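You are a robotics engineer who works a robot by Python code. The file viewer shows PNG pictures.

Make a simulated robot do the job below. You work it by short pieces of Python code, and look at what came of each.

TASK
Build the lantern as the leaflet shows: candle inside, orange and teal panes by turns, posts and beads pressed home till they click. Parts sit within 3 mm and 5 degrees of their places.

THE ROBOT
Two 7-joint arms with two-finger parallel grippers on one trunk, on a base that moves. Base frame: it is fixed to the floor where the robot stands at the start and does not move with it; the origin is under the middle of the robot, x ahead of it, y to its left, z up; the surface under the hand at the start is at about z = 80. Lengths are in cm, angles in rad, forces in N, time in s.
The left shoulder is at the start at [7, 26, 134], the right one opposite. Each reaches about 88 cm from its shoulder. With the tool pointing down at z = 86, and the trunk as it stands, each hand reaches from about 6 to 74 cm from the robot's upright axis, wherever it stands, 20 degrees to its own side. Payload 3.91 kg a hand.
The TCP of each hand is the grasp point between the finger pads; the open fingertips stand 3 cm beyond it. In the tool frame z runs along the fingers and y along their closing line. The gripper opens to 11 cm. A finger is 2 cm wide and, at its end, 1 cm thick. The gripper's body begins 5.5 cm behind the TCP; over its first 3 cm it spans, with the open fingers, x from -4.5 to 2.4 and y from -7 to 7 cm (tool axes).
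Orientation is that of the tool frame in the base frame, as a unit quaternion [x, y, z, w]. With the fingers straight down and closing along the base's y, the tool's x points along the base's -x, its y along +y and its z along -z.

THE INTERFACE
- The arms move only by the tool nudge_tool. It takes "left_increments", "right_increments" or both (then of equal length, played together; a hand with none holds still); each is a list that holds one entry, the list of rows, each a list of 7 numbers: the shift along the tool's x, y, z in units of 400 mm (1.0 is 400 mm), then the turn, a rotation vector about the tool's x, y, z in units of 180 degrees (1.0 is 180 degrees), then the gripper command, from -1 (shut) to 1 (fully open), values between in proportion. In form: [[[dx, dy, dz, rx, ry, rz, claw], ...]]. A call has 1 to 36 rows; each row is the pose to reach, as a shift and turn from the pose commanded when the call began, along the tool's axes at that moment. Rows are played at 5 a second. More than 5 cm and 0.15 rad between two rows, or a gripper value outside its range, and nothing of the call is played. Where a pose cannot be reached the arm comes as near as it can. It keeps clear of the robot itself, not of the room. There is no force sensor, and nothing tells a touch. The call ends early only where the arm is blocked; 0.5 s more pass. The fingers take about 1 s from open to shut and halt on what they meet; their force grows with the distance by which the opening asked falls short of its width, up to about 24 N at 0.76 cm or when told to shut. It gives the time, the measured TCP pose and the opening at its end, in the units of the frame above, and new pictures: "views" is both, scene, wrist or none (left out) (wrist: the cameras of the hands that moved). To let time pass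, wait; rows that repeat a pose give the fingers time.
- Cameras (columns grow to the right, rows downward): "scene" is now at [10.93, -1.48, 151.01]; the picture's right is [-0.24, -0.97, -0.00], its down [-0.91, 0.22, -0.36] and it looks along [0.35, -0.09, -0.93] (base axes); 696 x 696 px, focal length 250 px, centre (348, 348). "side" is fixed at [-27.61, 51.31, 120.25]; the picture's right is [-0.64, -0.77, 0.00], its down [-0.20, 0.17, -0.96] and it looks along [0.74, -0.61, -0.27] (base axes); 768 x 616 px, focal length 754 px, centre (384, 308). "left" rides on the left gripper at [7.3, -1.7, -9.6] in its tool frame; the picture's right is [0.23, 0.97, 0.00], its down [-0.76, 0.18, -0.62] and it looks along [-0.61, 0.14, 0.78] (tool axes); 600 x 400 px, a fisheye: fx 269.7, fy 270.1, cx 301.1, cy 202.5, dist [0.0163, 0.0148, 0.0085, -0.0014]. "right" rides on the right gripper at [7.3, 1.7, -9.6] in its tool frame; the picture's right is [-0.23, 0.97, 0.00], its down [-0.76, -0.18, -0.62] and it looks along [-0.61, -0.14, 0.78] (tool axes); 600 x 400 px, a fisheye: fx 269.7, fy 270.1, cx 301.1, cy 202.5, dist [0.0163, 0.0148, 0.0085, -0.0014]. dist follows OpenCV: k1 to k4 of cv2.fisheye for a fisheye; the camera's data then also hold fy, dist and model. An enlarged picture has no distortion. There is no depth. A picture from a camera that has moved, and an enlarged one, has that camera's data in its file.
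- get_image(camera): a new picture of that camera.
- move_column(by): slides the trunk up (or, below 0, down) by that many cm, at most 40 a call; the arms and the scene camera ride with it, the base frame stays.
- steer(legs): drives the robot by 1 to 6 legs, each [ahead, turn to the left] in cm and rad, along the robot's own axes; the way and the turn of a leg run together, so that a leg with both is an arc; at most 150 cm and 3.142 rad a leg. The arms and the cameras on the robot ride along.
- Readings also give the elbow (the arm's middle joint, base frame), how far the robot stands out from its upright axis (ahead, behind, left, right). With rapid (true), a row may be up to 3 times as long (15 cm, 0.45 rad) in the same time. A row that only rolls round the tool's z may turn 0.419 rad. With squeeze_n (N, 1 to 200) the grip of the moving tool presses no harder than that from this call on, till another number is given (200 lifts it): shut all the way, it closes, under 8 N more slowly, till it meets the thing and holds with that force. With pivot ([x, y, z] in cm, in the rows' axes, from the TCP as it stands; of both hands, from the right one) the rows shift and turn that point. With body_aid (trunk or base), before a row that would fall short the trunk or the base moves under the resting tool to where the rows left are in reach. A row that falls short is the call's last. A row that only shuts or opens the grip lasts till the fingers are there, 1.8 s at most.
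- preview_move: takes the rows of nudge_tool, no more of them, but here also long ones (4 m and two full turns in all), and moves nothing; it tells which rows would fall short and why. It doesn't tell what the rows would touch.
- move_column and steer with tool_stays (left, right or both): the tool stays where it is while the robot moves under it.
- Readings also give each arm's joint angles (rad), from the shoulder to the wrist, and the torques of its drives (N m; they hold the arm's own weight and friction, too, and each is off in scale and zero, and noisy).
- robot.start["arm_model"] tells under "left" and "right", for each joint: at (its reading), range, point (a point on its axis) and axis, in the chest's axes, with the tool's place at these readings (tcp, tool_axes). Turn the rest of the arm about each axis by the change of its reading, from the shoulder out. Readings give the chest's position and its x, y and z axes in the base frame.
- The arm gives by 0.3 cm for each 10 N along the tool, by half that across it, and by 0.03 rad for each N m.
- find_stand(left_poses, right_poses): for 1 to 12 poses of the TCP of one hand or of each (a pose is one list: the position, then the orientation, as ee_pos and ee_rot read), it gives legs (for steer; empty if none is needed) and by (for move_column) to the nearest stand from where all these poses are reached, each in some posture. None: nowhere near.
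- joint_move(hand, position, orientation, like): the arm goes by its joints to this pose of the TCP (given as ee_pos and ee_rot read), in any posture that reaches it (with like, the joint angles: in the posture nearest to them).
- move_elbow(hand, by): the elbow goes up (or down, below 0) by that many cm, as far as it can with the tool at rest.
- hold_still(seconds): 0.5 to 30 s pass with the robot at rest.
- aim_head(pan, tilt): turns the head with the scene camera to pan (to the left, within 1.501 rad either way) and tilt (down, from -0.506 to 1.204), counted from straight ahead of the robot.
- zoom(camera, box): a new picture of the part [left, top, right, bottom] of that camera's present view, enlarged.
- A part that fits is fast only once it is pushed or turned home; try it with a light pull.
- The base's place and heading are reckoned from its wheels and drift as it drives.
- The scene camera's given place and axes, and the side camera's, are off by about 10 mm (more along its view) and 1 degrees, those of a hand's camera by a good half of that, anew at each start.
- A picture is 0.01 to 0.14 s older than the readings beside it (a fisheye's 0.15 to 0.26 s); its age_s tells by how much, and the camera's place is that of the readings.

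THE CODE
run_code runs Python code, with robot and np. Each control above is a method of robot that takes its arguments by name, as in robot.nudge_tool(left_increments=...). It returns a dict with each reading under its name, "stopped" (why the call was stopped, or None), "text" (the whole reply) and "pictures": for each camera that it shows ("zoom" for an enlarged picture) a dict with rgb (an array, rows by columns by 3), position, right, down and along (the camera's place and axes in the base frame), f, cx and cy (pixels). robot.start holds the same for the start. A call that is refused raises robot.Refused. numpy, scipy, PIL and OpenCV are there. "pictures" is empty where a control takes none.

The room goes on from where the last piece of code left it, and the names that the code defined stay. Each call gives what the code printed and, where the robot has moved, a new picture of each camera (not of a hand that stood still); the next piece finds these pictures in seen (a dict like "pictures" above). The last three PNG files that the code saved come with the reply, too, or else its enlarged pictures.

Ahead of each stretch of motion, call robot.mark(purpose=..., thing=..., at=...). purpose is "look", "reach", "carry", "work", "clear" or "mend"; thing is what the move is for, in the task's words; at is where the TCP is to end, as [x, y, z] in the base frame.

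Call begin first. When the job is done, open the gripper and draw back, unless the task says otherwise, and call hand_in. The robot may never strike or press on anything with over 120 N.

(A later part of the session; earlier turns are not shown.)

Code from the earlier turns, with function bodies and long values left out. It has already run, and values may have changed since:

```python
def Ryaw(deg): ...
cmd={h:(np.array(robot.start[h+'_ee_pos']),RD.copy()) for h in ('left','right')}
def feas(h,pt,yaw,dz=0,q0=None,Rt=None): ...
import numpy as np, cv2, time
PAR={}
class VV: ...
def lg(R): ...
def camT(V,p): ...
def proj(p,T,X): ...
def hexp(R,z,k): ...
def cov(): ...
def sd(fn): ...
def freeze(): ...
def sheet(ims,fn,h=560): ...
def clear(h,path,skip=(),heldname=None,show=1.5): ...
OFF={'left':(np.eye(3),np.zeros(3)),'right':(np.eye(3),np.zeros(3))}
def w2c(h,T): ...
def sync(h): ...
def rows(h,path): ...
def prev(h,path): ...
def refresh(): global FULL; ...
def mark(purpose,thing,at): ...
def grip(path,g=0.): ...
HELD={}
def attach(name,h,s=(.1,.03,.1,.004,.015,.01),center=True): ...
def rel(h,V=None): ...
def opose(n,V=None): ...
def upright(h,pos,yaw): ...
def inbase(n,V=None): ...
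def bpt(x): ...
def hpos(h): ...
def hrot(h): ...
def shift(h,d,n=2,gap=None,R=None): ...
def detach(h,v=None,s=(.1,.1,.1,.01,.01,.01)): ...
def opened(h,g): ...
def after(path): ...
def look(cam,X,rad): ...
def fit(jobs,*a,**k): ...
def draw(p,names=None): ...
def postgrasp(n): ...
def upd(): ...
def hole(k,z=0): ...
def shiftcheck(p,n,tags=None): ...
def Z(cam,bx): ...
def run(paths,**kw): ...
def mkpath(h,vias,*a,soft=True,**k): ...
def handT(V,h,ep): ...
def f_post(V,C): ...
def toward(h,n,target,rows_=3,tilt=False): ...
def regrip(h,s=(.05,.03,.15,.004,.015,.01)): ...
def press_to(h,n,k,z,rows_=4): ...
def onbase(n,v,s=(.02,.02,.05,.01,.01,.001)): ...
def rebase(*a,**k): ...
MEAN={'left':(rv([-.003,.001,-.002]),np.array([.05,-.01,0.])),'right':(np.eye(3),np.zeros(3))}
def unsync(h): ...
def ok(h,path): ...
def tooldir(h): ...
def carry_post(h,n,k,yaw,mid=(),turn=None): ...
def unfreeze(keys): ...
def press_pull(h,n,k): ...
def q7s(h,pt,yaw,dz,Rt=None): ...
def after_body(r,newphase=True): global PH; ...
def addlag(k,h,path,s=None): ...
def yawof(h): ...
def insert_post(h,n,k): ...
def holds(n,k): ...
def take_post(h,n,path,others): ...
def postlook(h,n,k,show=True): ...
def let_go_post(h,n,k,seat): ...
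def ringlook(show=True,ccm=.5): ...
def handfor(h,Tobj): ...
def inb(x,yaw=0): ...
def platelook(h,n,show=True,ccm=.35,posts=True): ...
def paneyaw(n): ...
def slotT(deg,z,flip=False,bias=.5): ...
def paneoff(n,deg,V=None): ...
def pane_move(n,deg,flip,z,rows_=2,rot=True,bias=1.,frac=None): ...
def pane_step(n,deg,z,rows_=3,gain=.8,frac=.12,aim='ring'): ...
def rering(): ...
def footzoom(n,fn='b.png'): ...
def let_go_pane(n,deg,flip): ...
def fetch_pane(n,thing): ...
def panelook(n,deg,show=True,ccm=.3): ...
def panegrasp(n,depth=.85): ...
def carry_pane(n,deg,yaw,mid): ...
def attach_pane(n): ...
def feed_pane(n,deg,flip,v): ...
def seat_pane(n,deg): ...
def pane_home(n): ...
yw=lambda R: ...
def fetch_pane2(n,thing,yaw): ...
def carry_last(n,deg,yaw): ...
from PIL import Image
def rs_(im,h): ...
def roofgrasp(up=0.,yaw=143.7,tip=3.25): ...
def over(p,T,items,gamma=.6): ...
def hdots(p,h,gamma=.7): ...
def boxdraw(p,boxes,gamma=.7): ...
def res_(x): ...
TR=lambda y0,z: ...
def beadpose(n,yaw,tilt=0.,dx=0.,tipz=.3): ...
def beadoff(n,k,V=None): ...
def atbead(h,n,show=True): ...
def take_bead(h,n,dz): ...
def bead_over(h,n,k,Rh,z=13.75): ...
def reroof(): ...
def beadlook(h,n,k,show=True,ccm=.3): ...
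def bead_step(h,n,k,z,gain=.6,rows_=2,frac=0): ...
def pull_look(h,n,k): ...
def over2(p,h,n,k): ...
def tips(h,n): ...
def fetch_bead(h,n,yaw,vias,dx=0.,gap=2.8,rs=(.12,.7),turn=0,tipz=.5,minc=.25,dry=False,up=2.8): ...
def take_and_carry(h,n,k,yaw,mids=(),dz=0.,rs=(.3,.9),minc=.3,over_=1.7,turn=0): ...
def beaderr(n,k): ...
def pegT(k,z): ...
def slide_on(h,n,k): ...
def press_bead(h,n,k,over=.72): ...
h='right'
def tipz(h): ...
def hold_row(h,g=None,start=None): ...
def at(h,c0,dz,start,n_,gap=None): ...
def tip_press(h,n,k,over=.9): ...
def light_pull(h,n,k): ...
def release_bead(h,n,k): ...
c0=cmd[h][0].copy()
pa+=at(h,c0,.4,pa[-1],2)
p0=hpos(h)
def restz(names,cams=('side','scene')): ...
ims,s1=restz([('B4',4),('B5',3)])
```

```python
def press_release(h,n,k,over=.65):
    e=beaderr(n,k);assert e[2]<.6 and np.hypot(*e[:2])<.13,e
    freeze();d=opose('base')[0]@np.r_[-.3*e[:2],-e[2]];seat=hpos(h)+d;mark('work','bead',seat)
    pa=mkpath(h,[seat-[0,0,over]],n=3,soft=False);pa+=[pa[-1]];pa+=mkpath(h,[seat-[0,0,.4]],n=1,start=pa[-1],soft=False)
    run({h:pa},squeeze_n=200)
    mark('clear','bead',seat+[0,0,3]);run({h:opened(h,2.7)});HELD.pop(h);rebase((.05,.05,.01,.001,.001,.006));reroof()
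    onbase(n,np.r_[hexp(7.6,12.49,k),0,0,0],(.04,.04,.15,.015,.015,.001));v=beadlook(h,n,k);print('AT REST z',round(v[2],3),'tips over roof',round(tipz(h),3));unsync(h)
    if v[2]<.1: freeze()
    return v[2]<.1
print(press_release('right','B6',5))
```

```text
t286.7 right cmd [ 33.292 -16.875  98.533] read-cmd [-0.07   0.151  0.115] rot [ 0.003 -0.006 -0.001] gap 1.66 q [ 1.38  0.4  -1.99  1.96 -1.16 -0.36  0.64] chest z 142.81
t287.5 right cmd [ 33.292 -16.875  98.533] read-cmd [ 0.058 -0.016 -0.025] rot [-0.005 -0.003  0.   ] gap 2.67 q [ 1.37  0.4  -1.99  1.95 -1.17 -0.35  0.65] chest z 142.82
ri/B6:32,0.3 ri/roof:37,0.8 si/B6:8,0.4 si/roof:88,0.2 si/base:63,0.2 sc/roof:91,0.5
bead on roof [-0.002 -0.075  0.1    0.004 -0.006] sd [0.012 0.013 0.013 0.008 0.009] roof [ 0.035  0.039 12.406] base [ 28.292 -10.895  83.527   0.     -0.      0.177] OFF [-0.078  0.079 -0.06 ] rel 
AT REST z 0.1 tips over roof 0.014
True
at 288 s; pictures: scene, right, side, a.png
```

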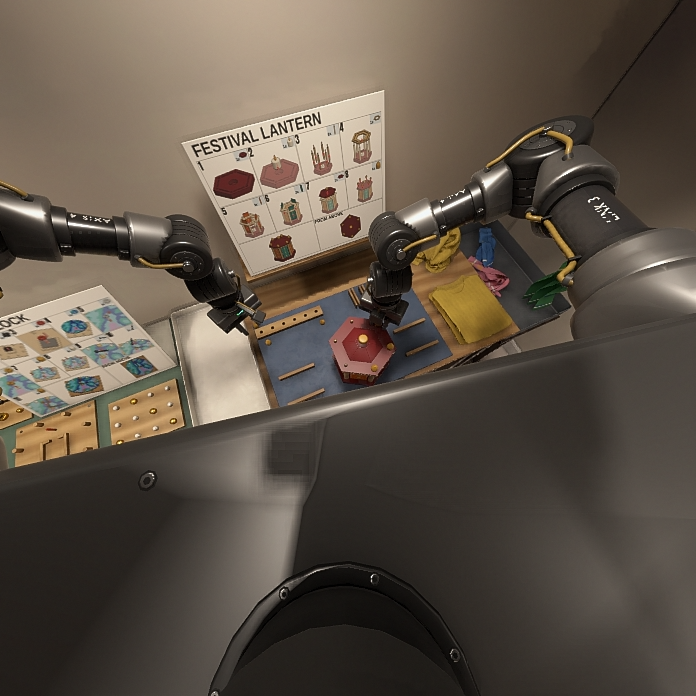

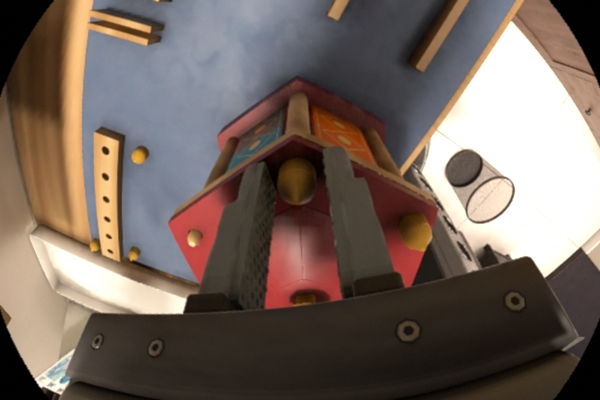

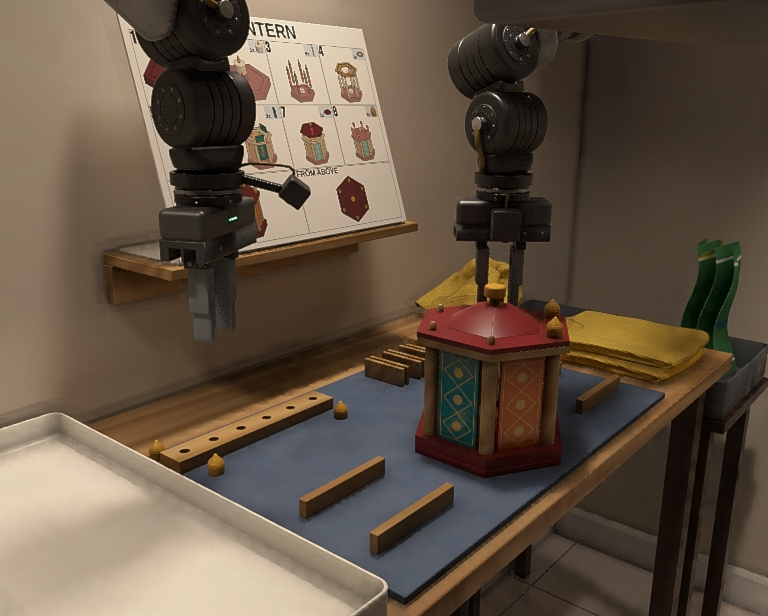

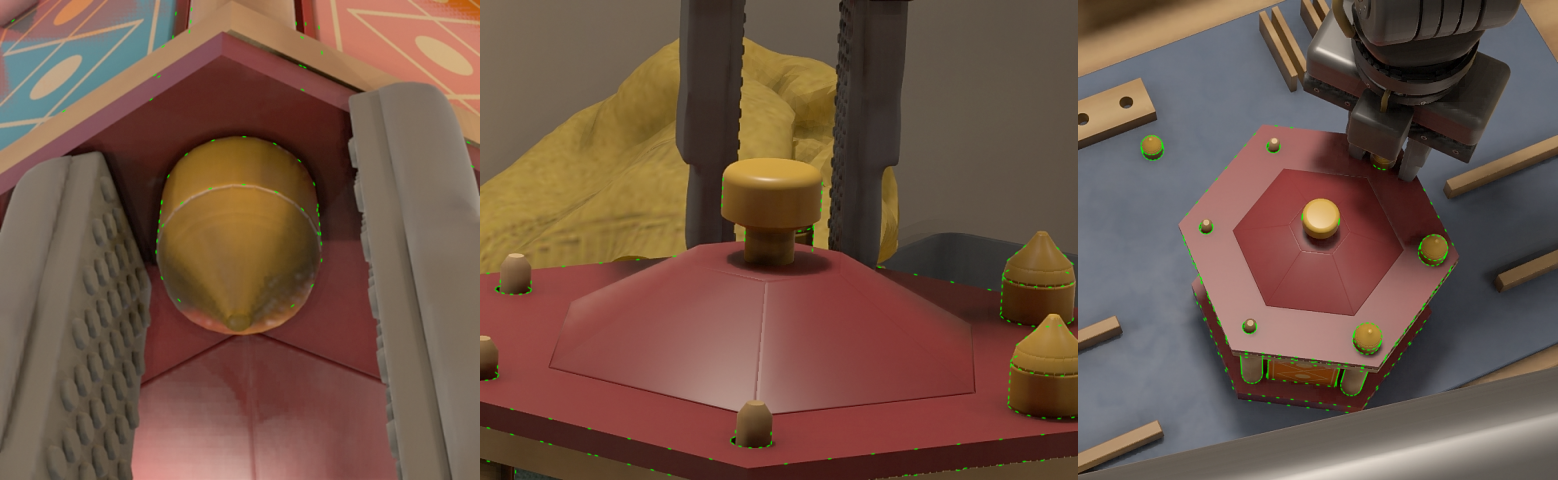

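```python
def groove(p,k,zs=(0.04,0.17),scale=4,half=(55,60)):
    V=VV();C=camT(V,p);an=np.arange(97)*np.pi/48;ctr=proj(p,C,(hole(k,12.405)+[0,0,1.1])[None])[0];x0=int(ctr[0]-half[0]);y0=int(ctr[1]-half[1])
    im=(255*(p['rgb']/255.)**.55).astype(np.uint8)[y0:y0+2*half[1],x0:x0+2*half[0]];im=np.ascontiguousarray(cv2.resize(im,None,fx=scale,fy=scale,interpolation=cv2.INTER_CUBIC))
    for z,col in zip(zs,((0,255,0),(255,0,255))):
        Q=np.c_[.889*np.cos(an),.889*np.sin(an),0*an]+hole(k,12.405+z+PAR['dbead'][1]);near=(Q-hole(k,13))[:,:2]@(C[1][:2]-hole(k)[:2])>0
        for x in ((proj(p,C,Q[near])-[x0,y0])*scale)[::2]: cv2.circle(im,(int(x[0]),int(x[1])),1,col,-1)
    return im
refresh();ps=[look('side',hole(k,13.5),2.) for k in (5,4,3)]
Image.fromarray(np.hstack([groove(p,k) for p,k in zip(ps,(5,4,3))])).save('a.png')
```

```text
at 288 s; pictures: a.png
```

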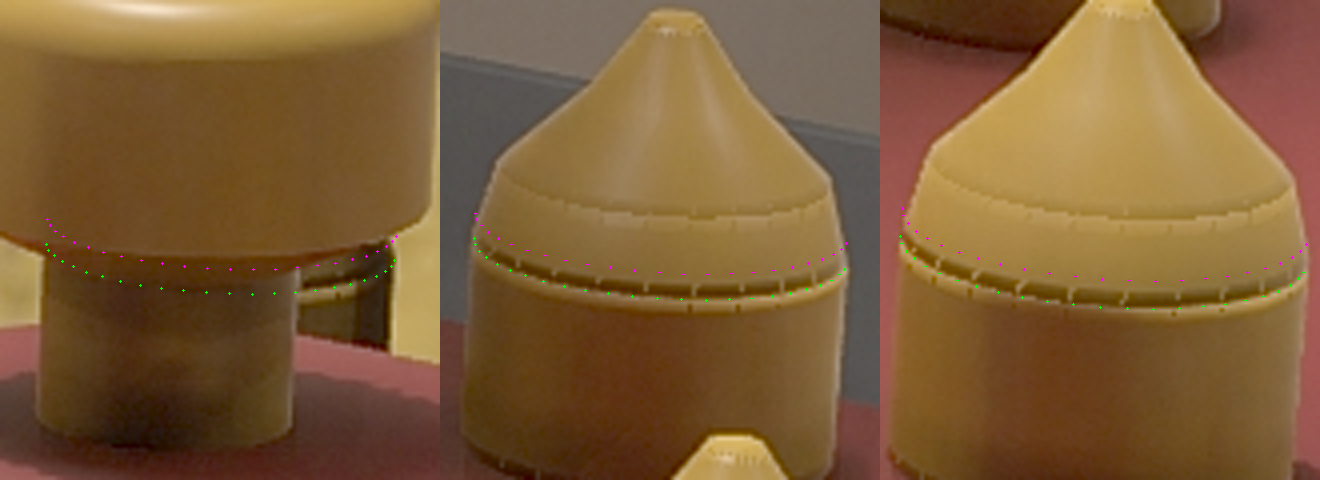

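```python
onbase('B6',np.r_[hexp(7.6,12.445,5),0,0,0],(.04,.04,.03,.015,.015,.001));h='right';p0=hpos(h)
path=fetch_bead('right','B3',175.,[[42.3,-9,p0[2]+3.0],[43.3,-2.2,93.]],up=3.2,rs=(.15,.6),dry=True)
for xx in path: print(xx[0],int(yw(xx[1])),clear('right',[xx,xx],show=2.))
```

```text
16 [44.792 -1.171 84.363] {'mat': 0.5, 'B3': 0.51, 'B6': 0.69, 'shelf': 0.93, 'rack': 0.97, 'ring': 1.35, 'P4': 1.35}
[ 33.292 -16.875  99.019] 140 {'B6': 0.39, 'roof': 0.57, 'P4': 0.87, 'ring': 1.17, 'N3': 1.23, 'N1': 1.23}
[ 33.316 -16.853 100.443] 140 {'B6': 0.69, 'P4': 1.35, 'roof': 2.0}
[ 34.677 -15.67  101.665] 140 {'B6': 1.61}
[ 36.799 -13.824 101.655] 144 {'B6': 1.6}
[ 38.923 -11.977 101.608] 151 {}
[ 41.022 -10.111 101.503] 157 {}
[ 42.406  -8.077 100.279] 164 {}
[42.74  -6.297 98.13 ] 170 {}
[42.996 -4.552 95.937] 175 {}
[43.307 -2.895 93.688] 175 {}
[43.93  -1.818 91.175] 175 {'ring': 1.35, 'shelf': 1.93, 'roof': 1.94}
[44.633 -1.314 88.501] 175 {'shelf': 1.15, 'ring': 1.57, 'leaflet': 1.82, 'roof': 1.92}
[44.833 -1.175 86.191] 175 {'B3': 0.79, 'shelf': 0.93, 'rack': 0.97, 'ring': 1.67}
[44.833 -1.175 84.802] 175 {'B3': 0.51, 'mat': 0.95, 'rack': 0.97, 'ring': 1.67}
[44.833 -1.175 84.377] 175 {'B3': 0.51, 'mat': 0.53, 'rack': 0.97, 'ring': 1.67}
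[44.833 -1.175 84.35 ] 175 {'mat': 0.5, 'B3': 0.51, 'rack': 0.97, 'ring': 1.67}
at 288 s; pictures: none, as the robot has not moved
```

```python
tz=fetch_bead('right','B3',175.,[[42.3,-9,p0[2]+3.0],[43.3,-2.2,93.]],up=3.2,rs=(.15,.6))
```

```text
16 [44.792 -1.171 84.363] {'mat': 0.5, 'B3': 0.51, 'B6': 0.69, 'shelf': 0.93, 'rack': 0.97, 'ring': 1.35, 'P4': 1.35}
t291.0 right cmd [44.833 -1.175 84.35 ] read-cmd [ 0.055  0.188 -0.04 ] rot [-0.003  0.001  0.004] gap 2.72 q [ 1.11 -0.25 -2.22  0.64 -0.9   0.1  -0.41] chest z 142.8
ri/B3:32,0.3 si/B3:26,0.5
bead mid in hand [-0.003  0.178  2.223] tip z 0.45 OFF [-0.02   0.188 -0.034] gap 2.72
at 291 s; pictures: scene, right, side, a.png
```

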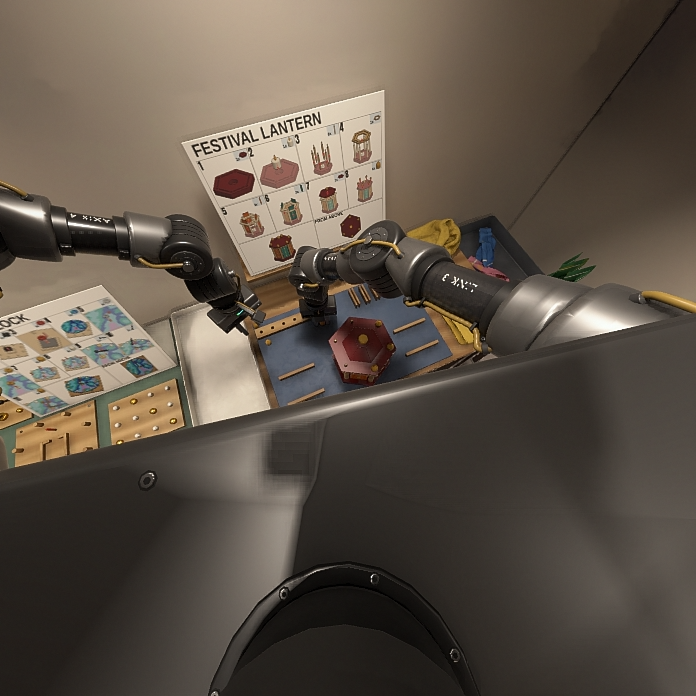

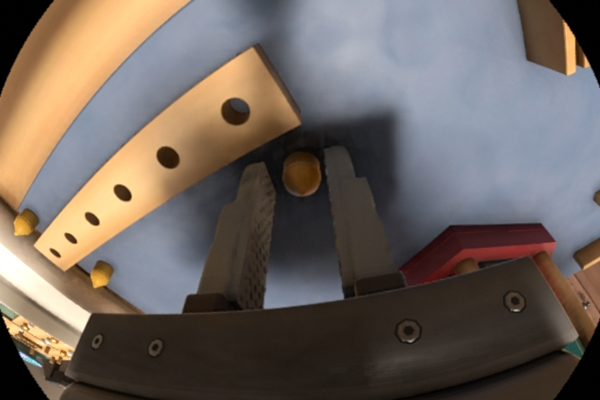

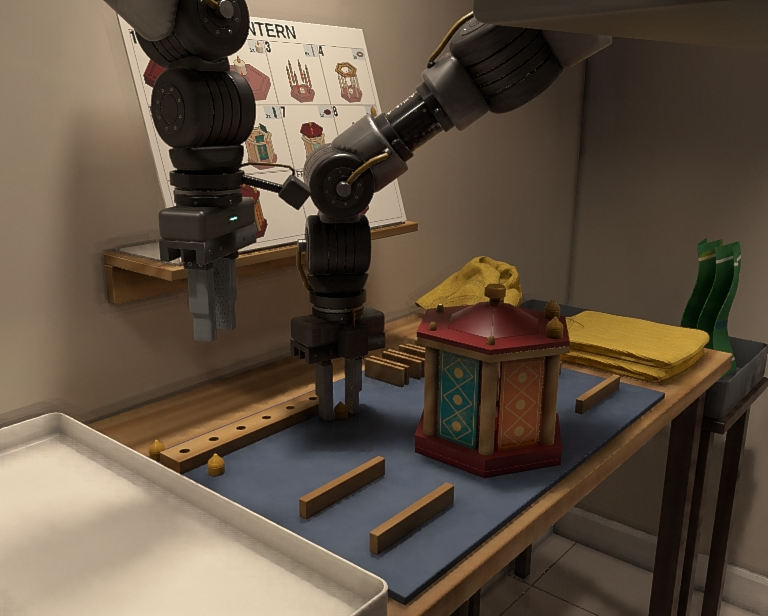

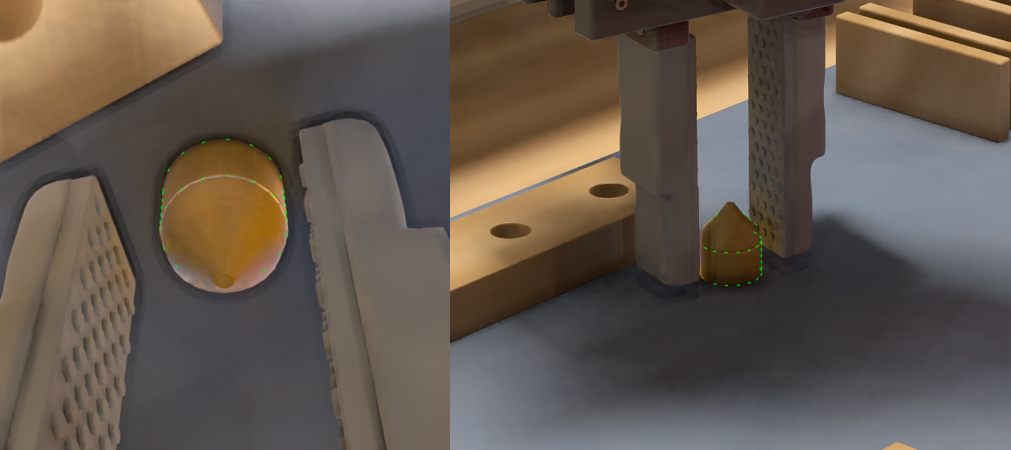

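```python
MEAN['right']=(MEAN['right'][0],np.array([-.07,.13,-.03]))
v=take_and_carry('right','B3',0,175.,[[43.5,-1.8,93.],[41.8,-3.8,102.]])
```

```text
t291.8 right cmd [44.833 -1.175 84.35 ] read-cmd [0.07  0.261 0.035] rot [-0.003  0.001  0.004] gap 1.65 q [ 1.11 -0.25 -2.22  0.64 -0.91  0.1  -0.41] chest z 142.8
rel [-0.025 -0.     3.054] [-0.001  0.    -1.   ]
14 [ 35.794  -9.564 100.285] {'*P1': 0.64, 'shelf': 0.97, 'P1': 1.17, '*roof': 1.29} {'mat': 0.93, 'shelf': 0.93, 'rack': 1.13}
t295.0 right cmd [ 35.864  -9.694 100.315] read-cmd [-0.019  0.007  0.044] rot [-0.003 -0.001  0.005] gap 1.65 q [ 1.42  0.21 -1.95  1.81 -1.2  -0.25  0.1 ] chest z 142.8
ri/B3:11,0.4 ri/roof:33,0.3 si/B3:16,0.5 si/roof:87,0.2 si/base:64,0.2 sc/roof:92,0.6 sc/B3:9,0.2
bead on roof [-0.098 -0.114  1.425 -0.018  0.005] sd [0.012 0.015 0.01  0.006 0.004] roof [ 0.041  0.032 12.405] base [ 28.295 -10.897  83.526   0.     -0.      0.177] OFF [-0.103  0.05   0.096] rel [-0.038 -0.007  3.051]
err [-0.057 -0.081  1.425] tips 0.528
at 295 s; pictures: scene, right, side, a.png
```

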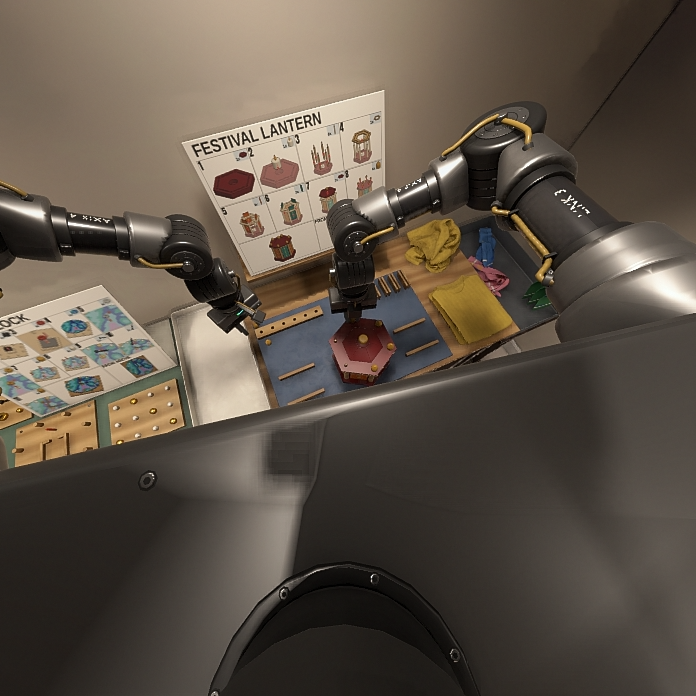

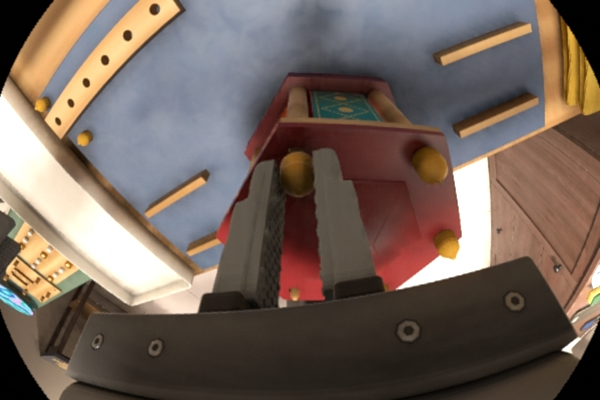

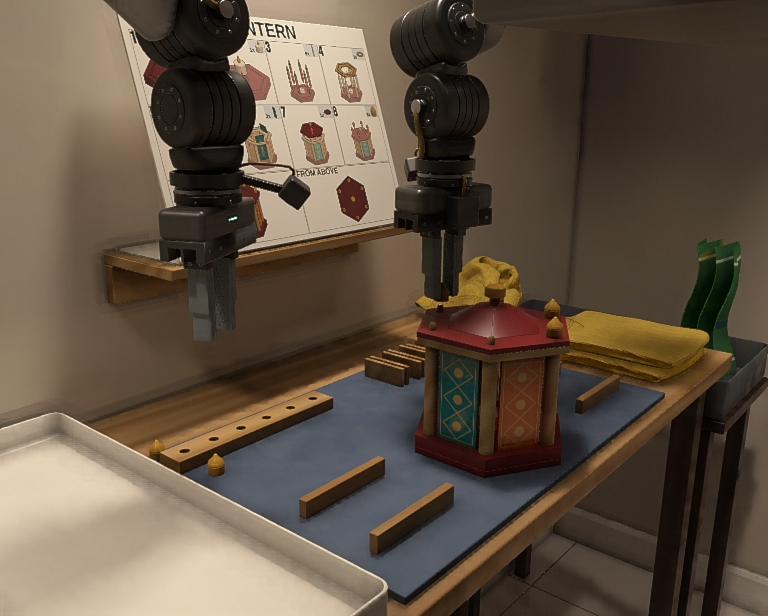

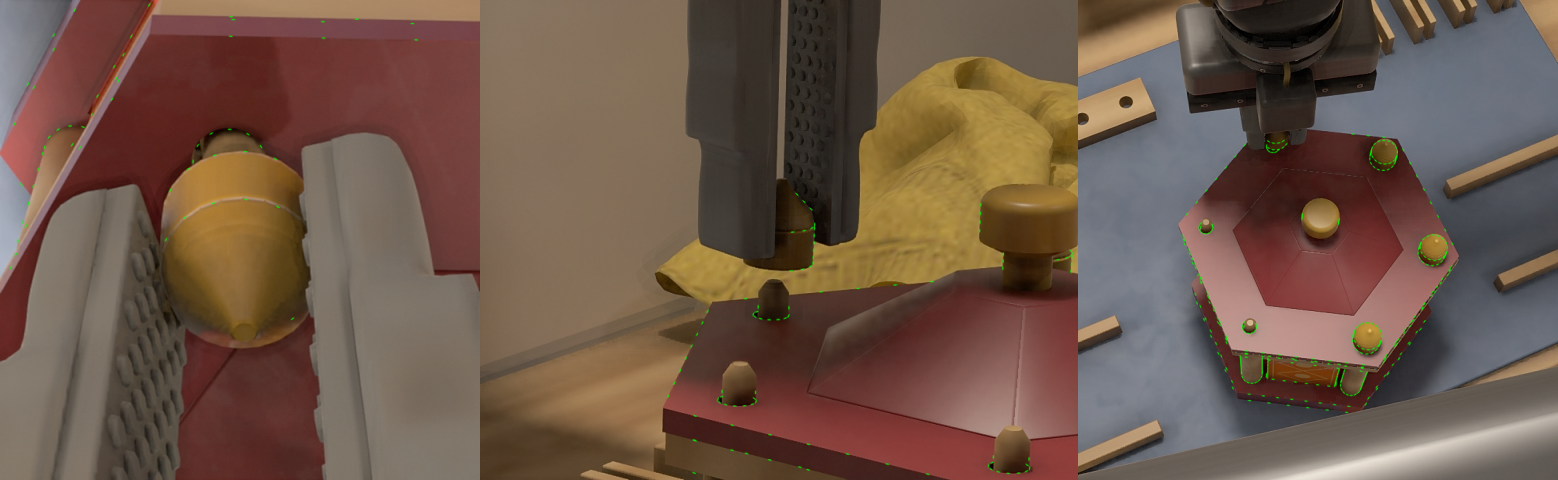

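```python
v=slide_on('right','B3',0)
print(press_release('right','B3',0))
```

```text
move [ 0.026  0.054 -1.105]
t296.0 right cmd [35.89 -9.64 99.21] read-cmd [-0.091  0.173 -0.077] rot [-0.004 -0.002  0.004] gap 1.65 q [ 1.39  0.2  -1.96  1.78 -1.19 -0.26  0.08] chest z 142.78
ri/B3:10,0.4 ri/roof:26,0.4 si/B3:16,0.5 si/roof:79,0.2 si/base:61,0.2 sc/roof:83,0.5 sc/B3:8,0.6
bead on roof [-0.032 -0.017  0.313 -0.023  0.007] sd [0.012 0.016 0.01  0.006 0.004] roof [ 0.036  0.041 12.407] base [ 28.293 -10.895  83.526   0.     -0.      0.177] OFF [-0.101  0.124  0.08 ] rel [-0.026 -0.006  3.038]
err [0.004 0.023 0.313] tips 0.514
t297.2 right cmd [35.89  -9.647 98.497] read-cmd [-0.071  0.123  0.149] rot [-0.004  0.     0.004] gap 1.64 q [ 1.38  0.2  -1.96  1.77 -1.18 -0.26  0.06] chest z 142.78
t298.0 right cmd [35.89  -9.647 98.497] read-cmd [ 0.014  0.305 -0.056] rot [-0.001 -0.002  0.005] gap 2.66 q [ 1.38  0.2  -1.96  1.76 -1.18 -0.27  0.06] chest z 142.79
ri/B3:31,0.4 ri/roof:23,0.3 si/B3:21,0.2 si/roof:74,0.2 si/base:64,0.2 sc/roof:81,0.6 sc/B3:4,0.7
bead on roof [-0.008 -0.064  0.05  -0.001  0.004] sd [0.01  0.014 0.009 0.007 0.007] roof [ 0.017  0.04  12.402] base [ 28.306 -10.892  83.53    0.     -0.001   0.178] OFF [-0.079  0.293 -0.062] rel 
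AT REST z 0.05 tips over roof -0.028
True
at 298 s; pictures: scene, right, side, a.png
```

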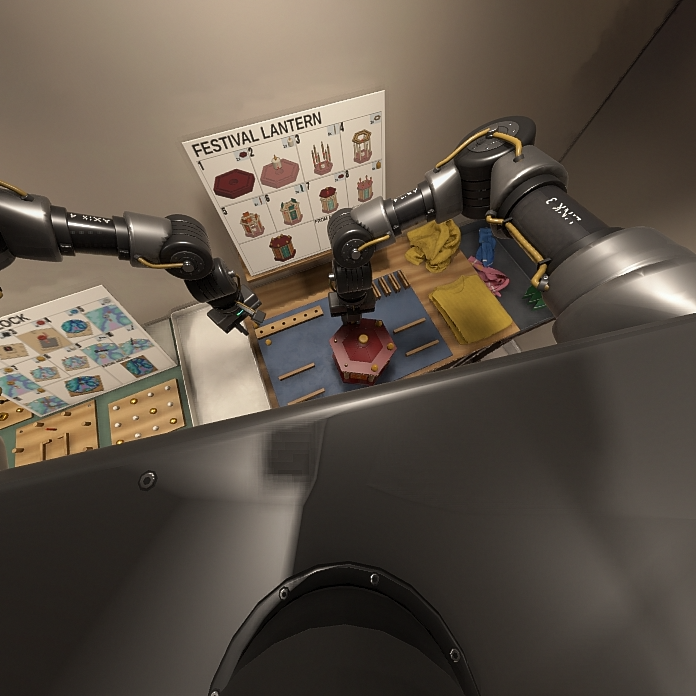

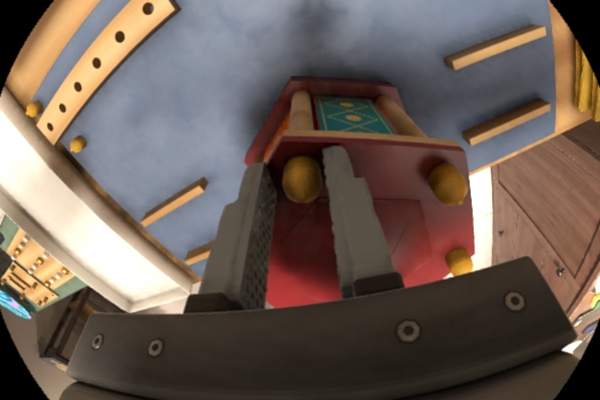

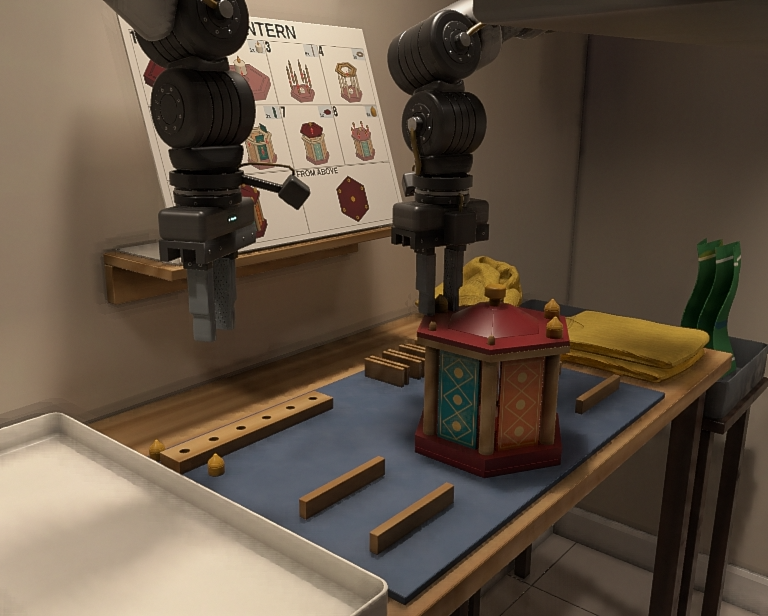

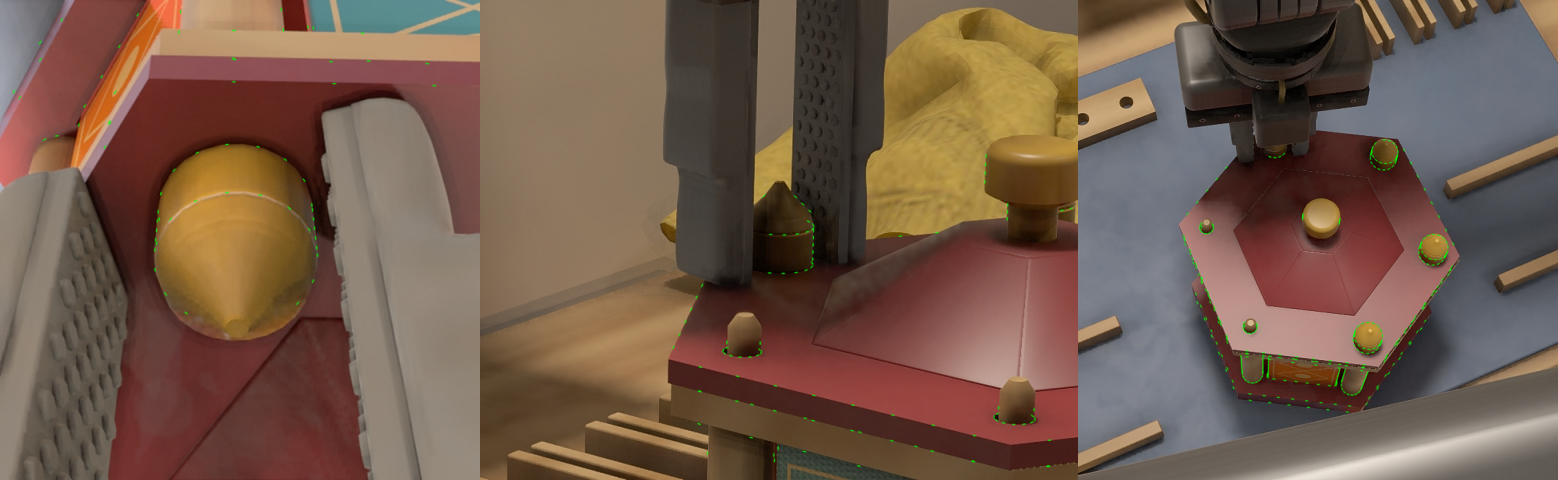

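```python
refresh();a=look('left',opose('B2')[1]+[0,0,1],4);b=look('left',bpt([0,0,6]),14);a1=look('left',opose('B1')[1]+[0,0,1],4)
fit([(a,'B2'),(b,'base'),(b,'roof'),(a1,'B1')],ccm=.4);sync('left');print('OFF',OFF['left'][1],lg(OFF['left'][0]),'MEAN',MEAN['left'][1],lg(MEAN['left'][0]));freeze();unsync('left')
sheet([draw(a),draw(b)],'a.png',400)
pl=fetch_bead('left','B2',38.,[],up=0,rs=(0.,.5),dry=True)
print(prev('left',pl))
res=feas('left',opose('B2')[1]+[7,0,3],38.,8.8)
for c in res:
    W=np.array([w for w,el in c]);print(W[0].round(2),W[len(W)//2].round(2),W[-1].round(2))
print(robot.get_image(camera='left')['text'][:900])
```

```text
le/B2:35,0.6 le/B1:9,0.3
OFF [0.031 0.275 0.063] [-0.003 -0.002 -0.001] MEAN [ 0.05 -0.01  0.  ] [-0.003  0.001 -0.002]
10 [41.309 18.144 84.363] {'rack': 0.39, 'mat': 0.5, 'B2': 0.52}
every row is in reach
[ 1.32  0.13 -2.54  1.32 -0.55 -0.03 -2.75] [ 0.82  0.34 -1.32  1.16 -1.2  -0.61  2.84] [ 0.4   0.09 -0.22  1.14 -1.25 -1.39  2.08]
taken
at 298 s; pictures: scene, side, a.png
```

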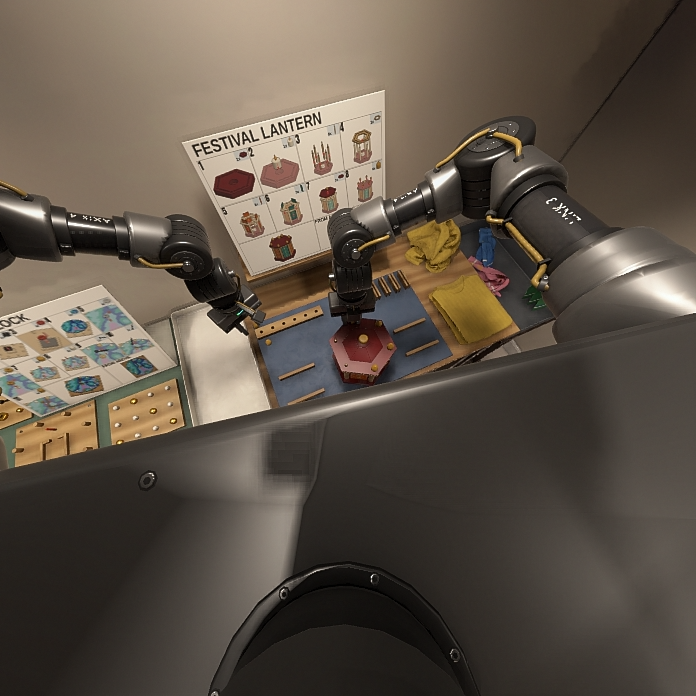

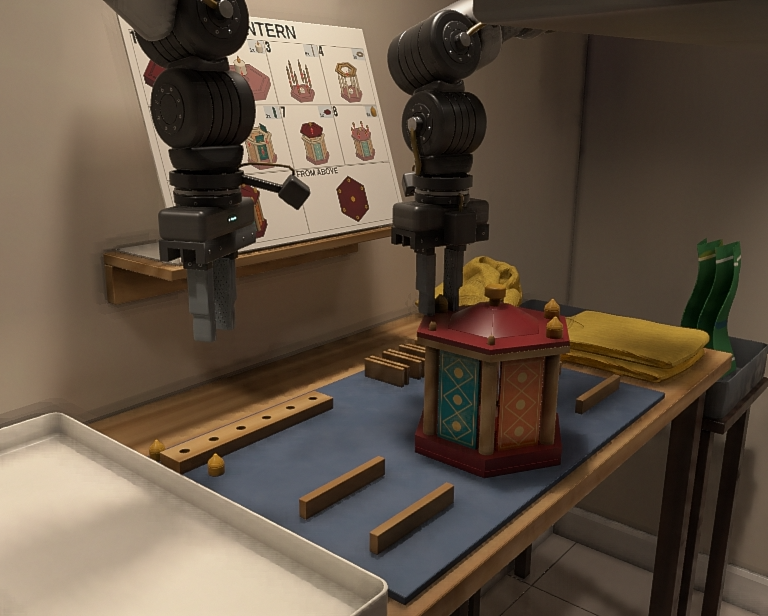

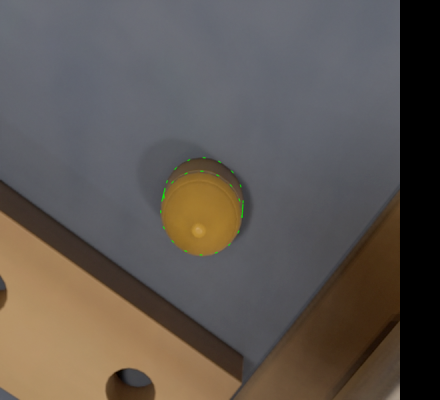

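```python
MEAN['left']=(MEAN['left'][0],np.array([.04,.14,.02]));unsync('left');unsync('right')
R1,g=beadpose('B2',38.,0,.18,.5)
pl=mkpath('left',[g+[0,0,4.],g],R1,2.9,blend=2.5,n=11,rs=(0,.5),gs=(.1,.6))
p0=hpos('right');pr=mkpath('right',[p0+[0,0,4.2],[37,-16,104.],[35,-33,105.]],Ryaw(150),None,blend=2.,n=11,rs=(.3,.95))
print(len(pl),len(pr),clear('left',pl),clear('right',pr[1:]),max(np.linalg.norm(pr[i+1][0]-pr[i][0]) for i in range(len(pr)-1)))
ok('right',pr);mark('reach','bead',g);run({'left':pl,'right':pr},squeeze_n=200);tz=atbead('left','B2')
```

```text
12 12 {'mat': 0.5, 'rack': 0.53, 'B2': 0.56} {'B3': 0.71} 3.430328216212612
t300.9 left cmd [41.127 17.893 84.343] read-cmd [0.024 0.317 0.144] rot [-0.003 -0.     0.004] gap 2.95 q [ 1.23  0.23 -2.28  1.29 -0.74 -0.13 -2.91] chest z 142.9
t300.9 right cmd [ 35.07 -33.13 105.03] read-cmd [ 0.02   0.037 -0.066] rot [-0.001 -0.001  0.007] gap 2.66 q [ 1.51  0.87 -1.94  2.05 -1.21 -0.22  0.09] chest z 142.9
le/B2:33,0.4 si/B2:16,0.9
bead mid in hand [-0.08  -0.123  2.371] tip z 0.598 OFF [0.035 0.296 0.143] gap 2.95
at 301 s; pictures: scene, right, left, side, a.png
```

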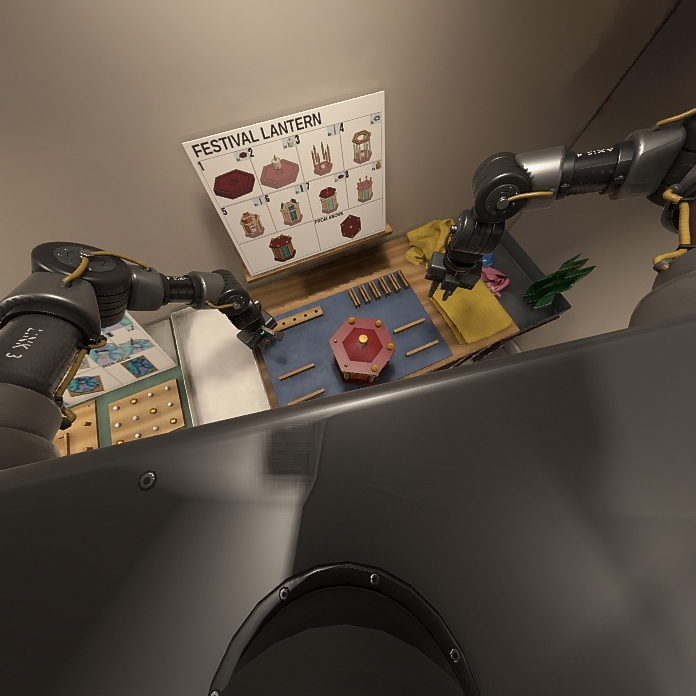

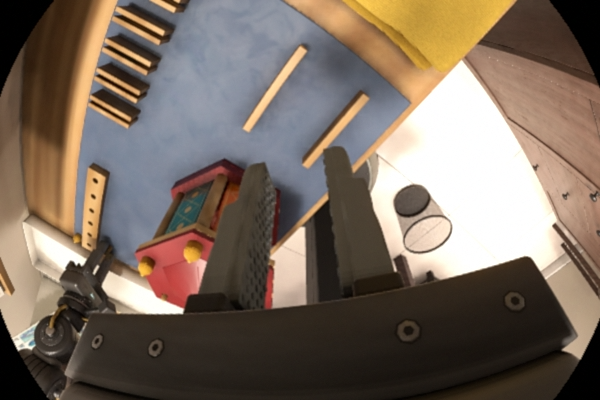

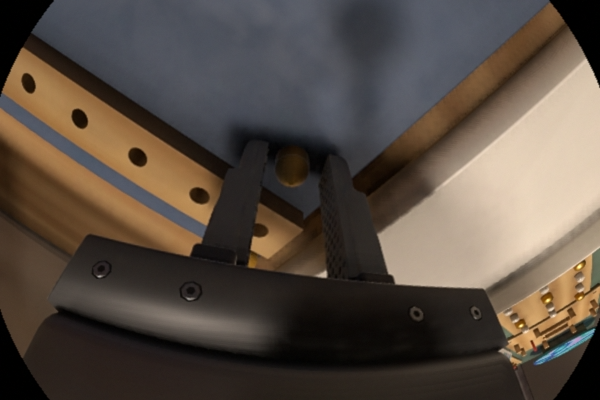

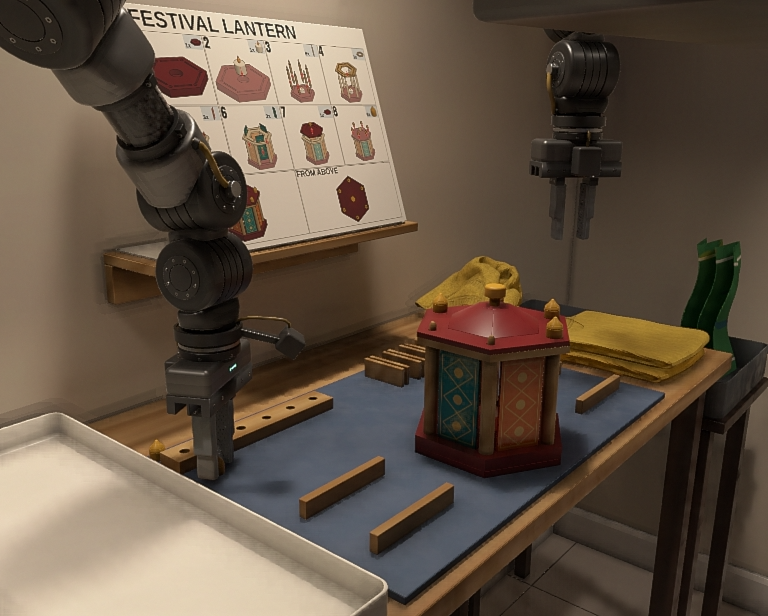

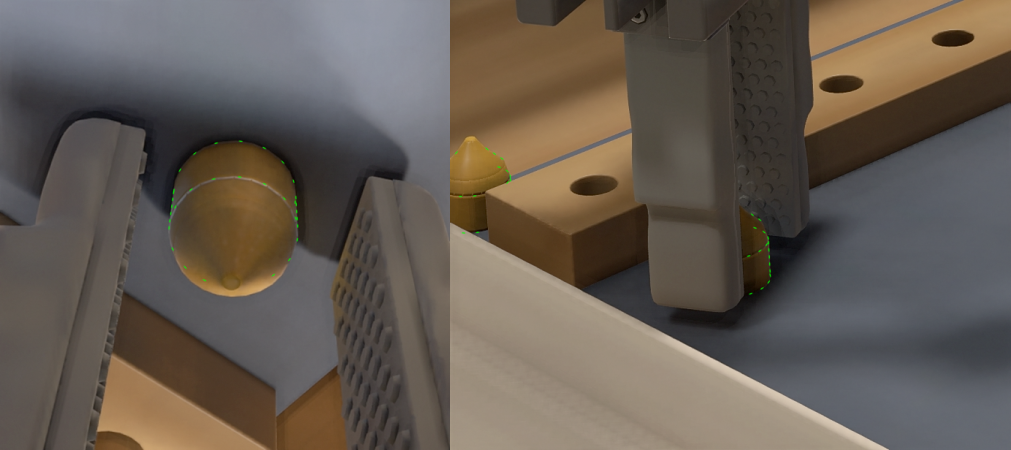

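```python
MEAN['left']=(MEAN['left'][0],np.array([.04,.24,.06]))
v=take_and_carry('left','B2',2,105.,[[29.5,3.5,102.]],dz=-.1,rs=(.15,.85))
```

```text
t301.8 left cmd [41.127 17.893 84.243] read-cmd [0.127 0.245 0.045] rot [-0.002 -0.001  0.003] gap 1.69 q [ 1.23  0.23 -2.28  1.29 -0.74 -0.13 -2.92] chest z 142.9
rel [-0.078  0.     2.936] [-0.001 -0.    -1.   ]
18 [ 23.415  -5.166 100.164] {'*P2': 0.64, 'P2': 1.05, '*roof': 1.3} {'rack': 0.79, 'mat': 0.93}
t305.7 left cmd [ 23.375  -5.406 100.104] read-cmd [0.234 0.142 0.191] rot [-0.003  0.001 -0.001] gap 1.69 q [ 1.41 -0.27 -2.02  1.82 -1.21 -0.25 -0.8 ] chest z 142.66
le/B2:15,0.3 le/roof:45,0.4 si/B2:18,0.2 si/roof:68,0.2 si/base:63,0.2 sc/roof:24,0.6
bead on roof [ 0.144 -0.23   1.471  0.     0.001] sd [0.015 0.023 0.01  0.004 0.007] roof [ 0.018  0.037 12.411] base [ 28.303 -10.889  83.531   0.     -0.      0.178] OFF [0.235 0.103 0.203] rel [-0.06   0.011  2.895]
err [ 0.162 -0.193  1.471] tips 0.371
at 306 s; pictures: scene, left, side, a.png
```

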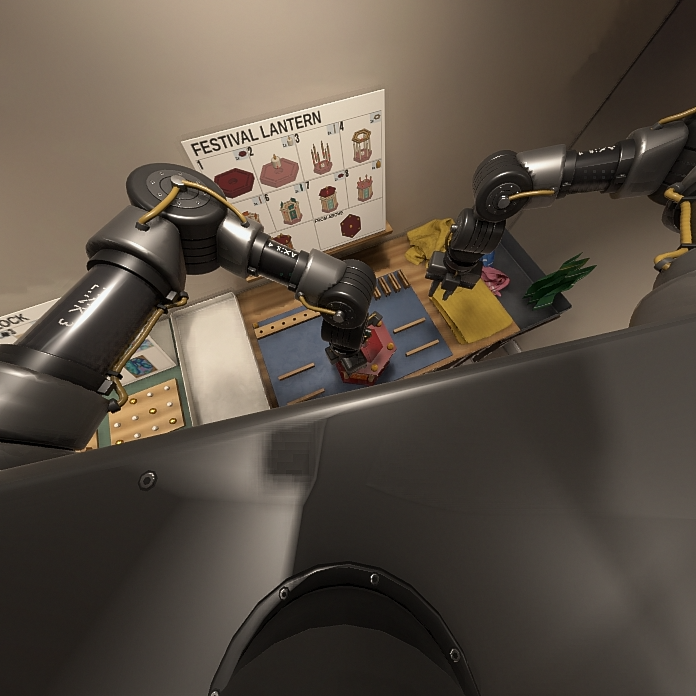

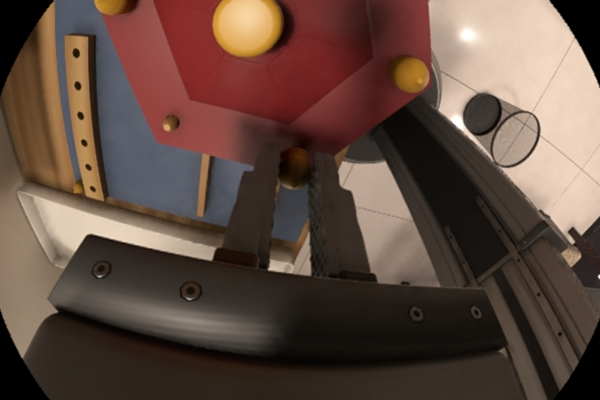

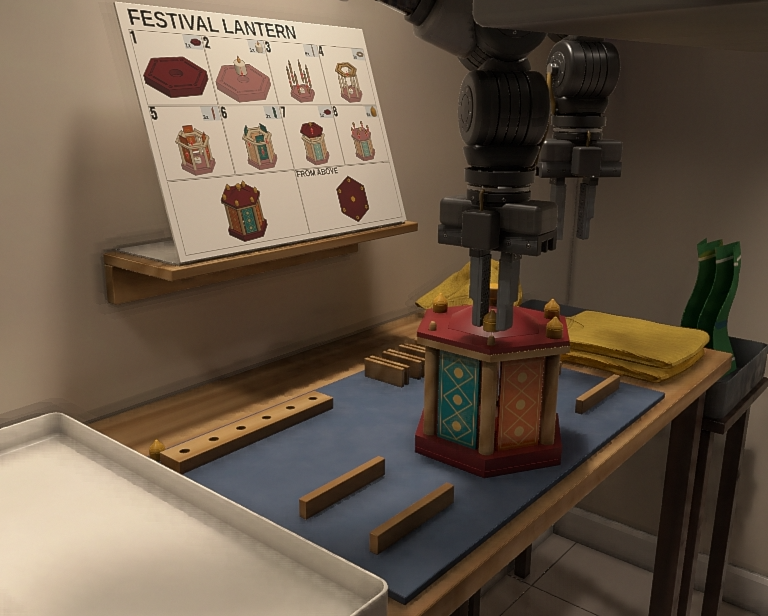

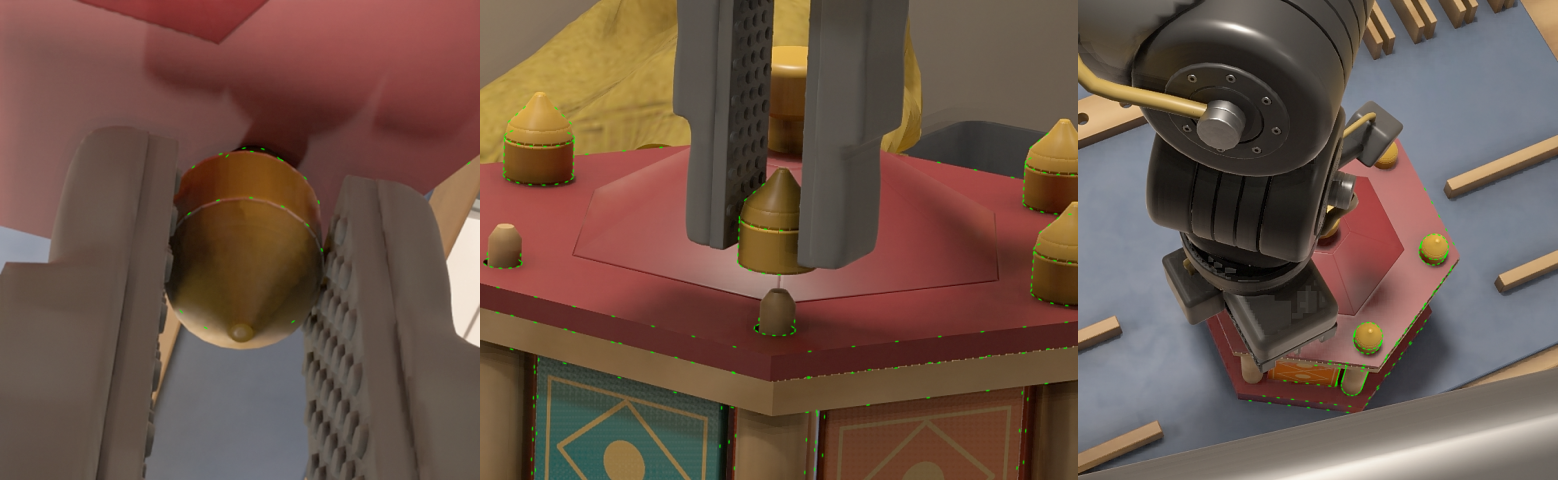

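```python
v=slide_on('left','B2',2)
```

```text
move [-0.145  0.121 -0.25 ]
t306.4 left cmd [23.229 -5.285 99.854] read-cmd [0.219 0.102 0.284] rot [-0.003  0.001 -0.002] gap 1.69 q [ 1.41 -0.27 -2.03  1.82 -1.21 -0.26 -0.79] chest z 142.66
le/B2:15,0.4 le/roof:45,0.4 si/B2:18,0.3 si/roof:67,0.2 si/base:63,0.2 sc/roof:25,0.6
bead on roof [ 0.031 -0.087  1.304 -0.     0.002] sd [0.009 0.012 0.007 0.003 0.005] roof [ 0.016  0.038 12.413] base [ 28.304 -10.89   83.53    0.     -0.      0.179] OFF [0.237 0.11  0.27 ] rel [-0.047  0.01   2.878]
err [ 0.047 -0.05   1.304]
move [-0.033  0.024 -0.984]
t307.3 left cmd [23.196 -5.26  98.87 ] read-cmd [0.26  0.215 0.26 ] rot [-0.004 -0.     0.006] gap 1.69 q [ 1.39 -0.27 -2.04  1.8  -1.2  -0.27 -0.8 ] chest z 142.66
le/B2:15,0.5 le/roof:41,0.5 si/B2:18,0.3 si/roof:63,0.2 si/base:63,0.2 sc/roof:24,0.6
bead on roof [-0.034 -0.014  0.361 -0.     0.001] sd [0.013 0.019 0.009 0.004 0.007] roof [ 0.019  0.029 12.41 ] base [ 28.303 -10.889  83.53    0.     -0.      0.179] OFF [0.198 0.14  0.318] rel [-0.047  0.009  2.889]
err [-0.015  0.016  0.361] tips 0.363
at 307 s; pictures: scene, left, side, a.png
```

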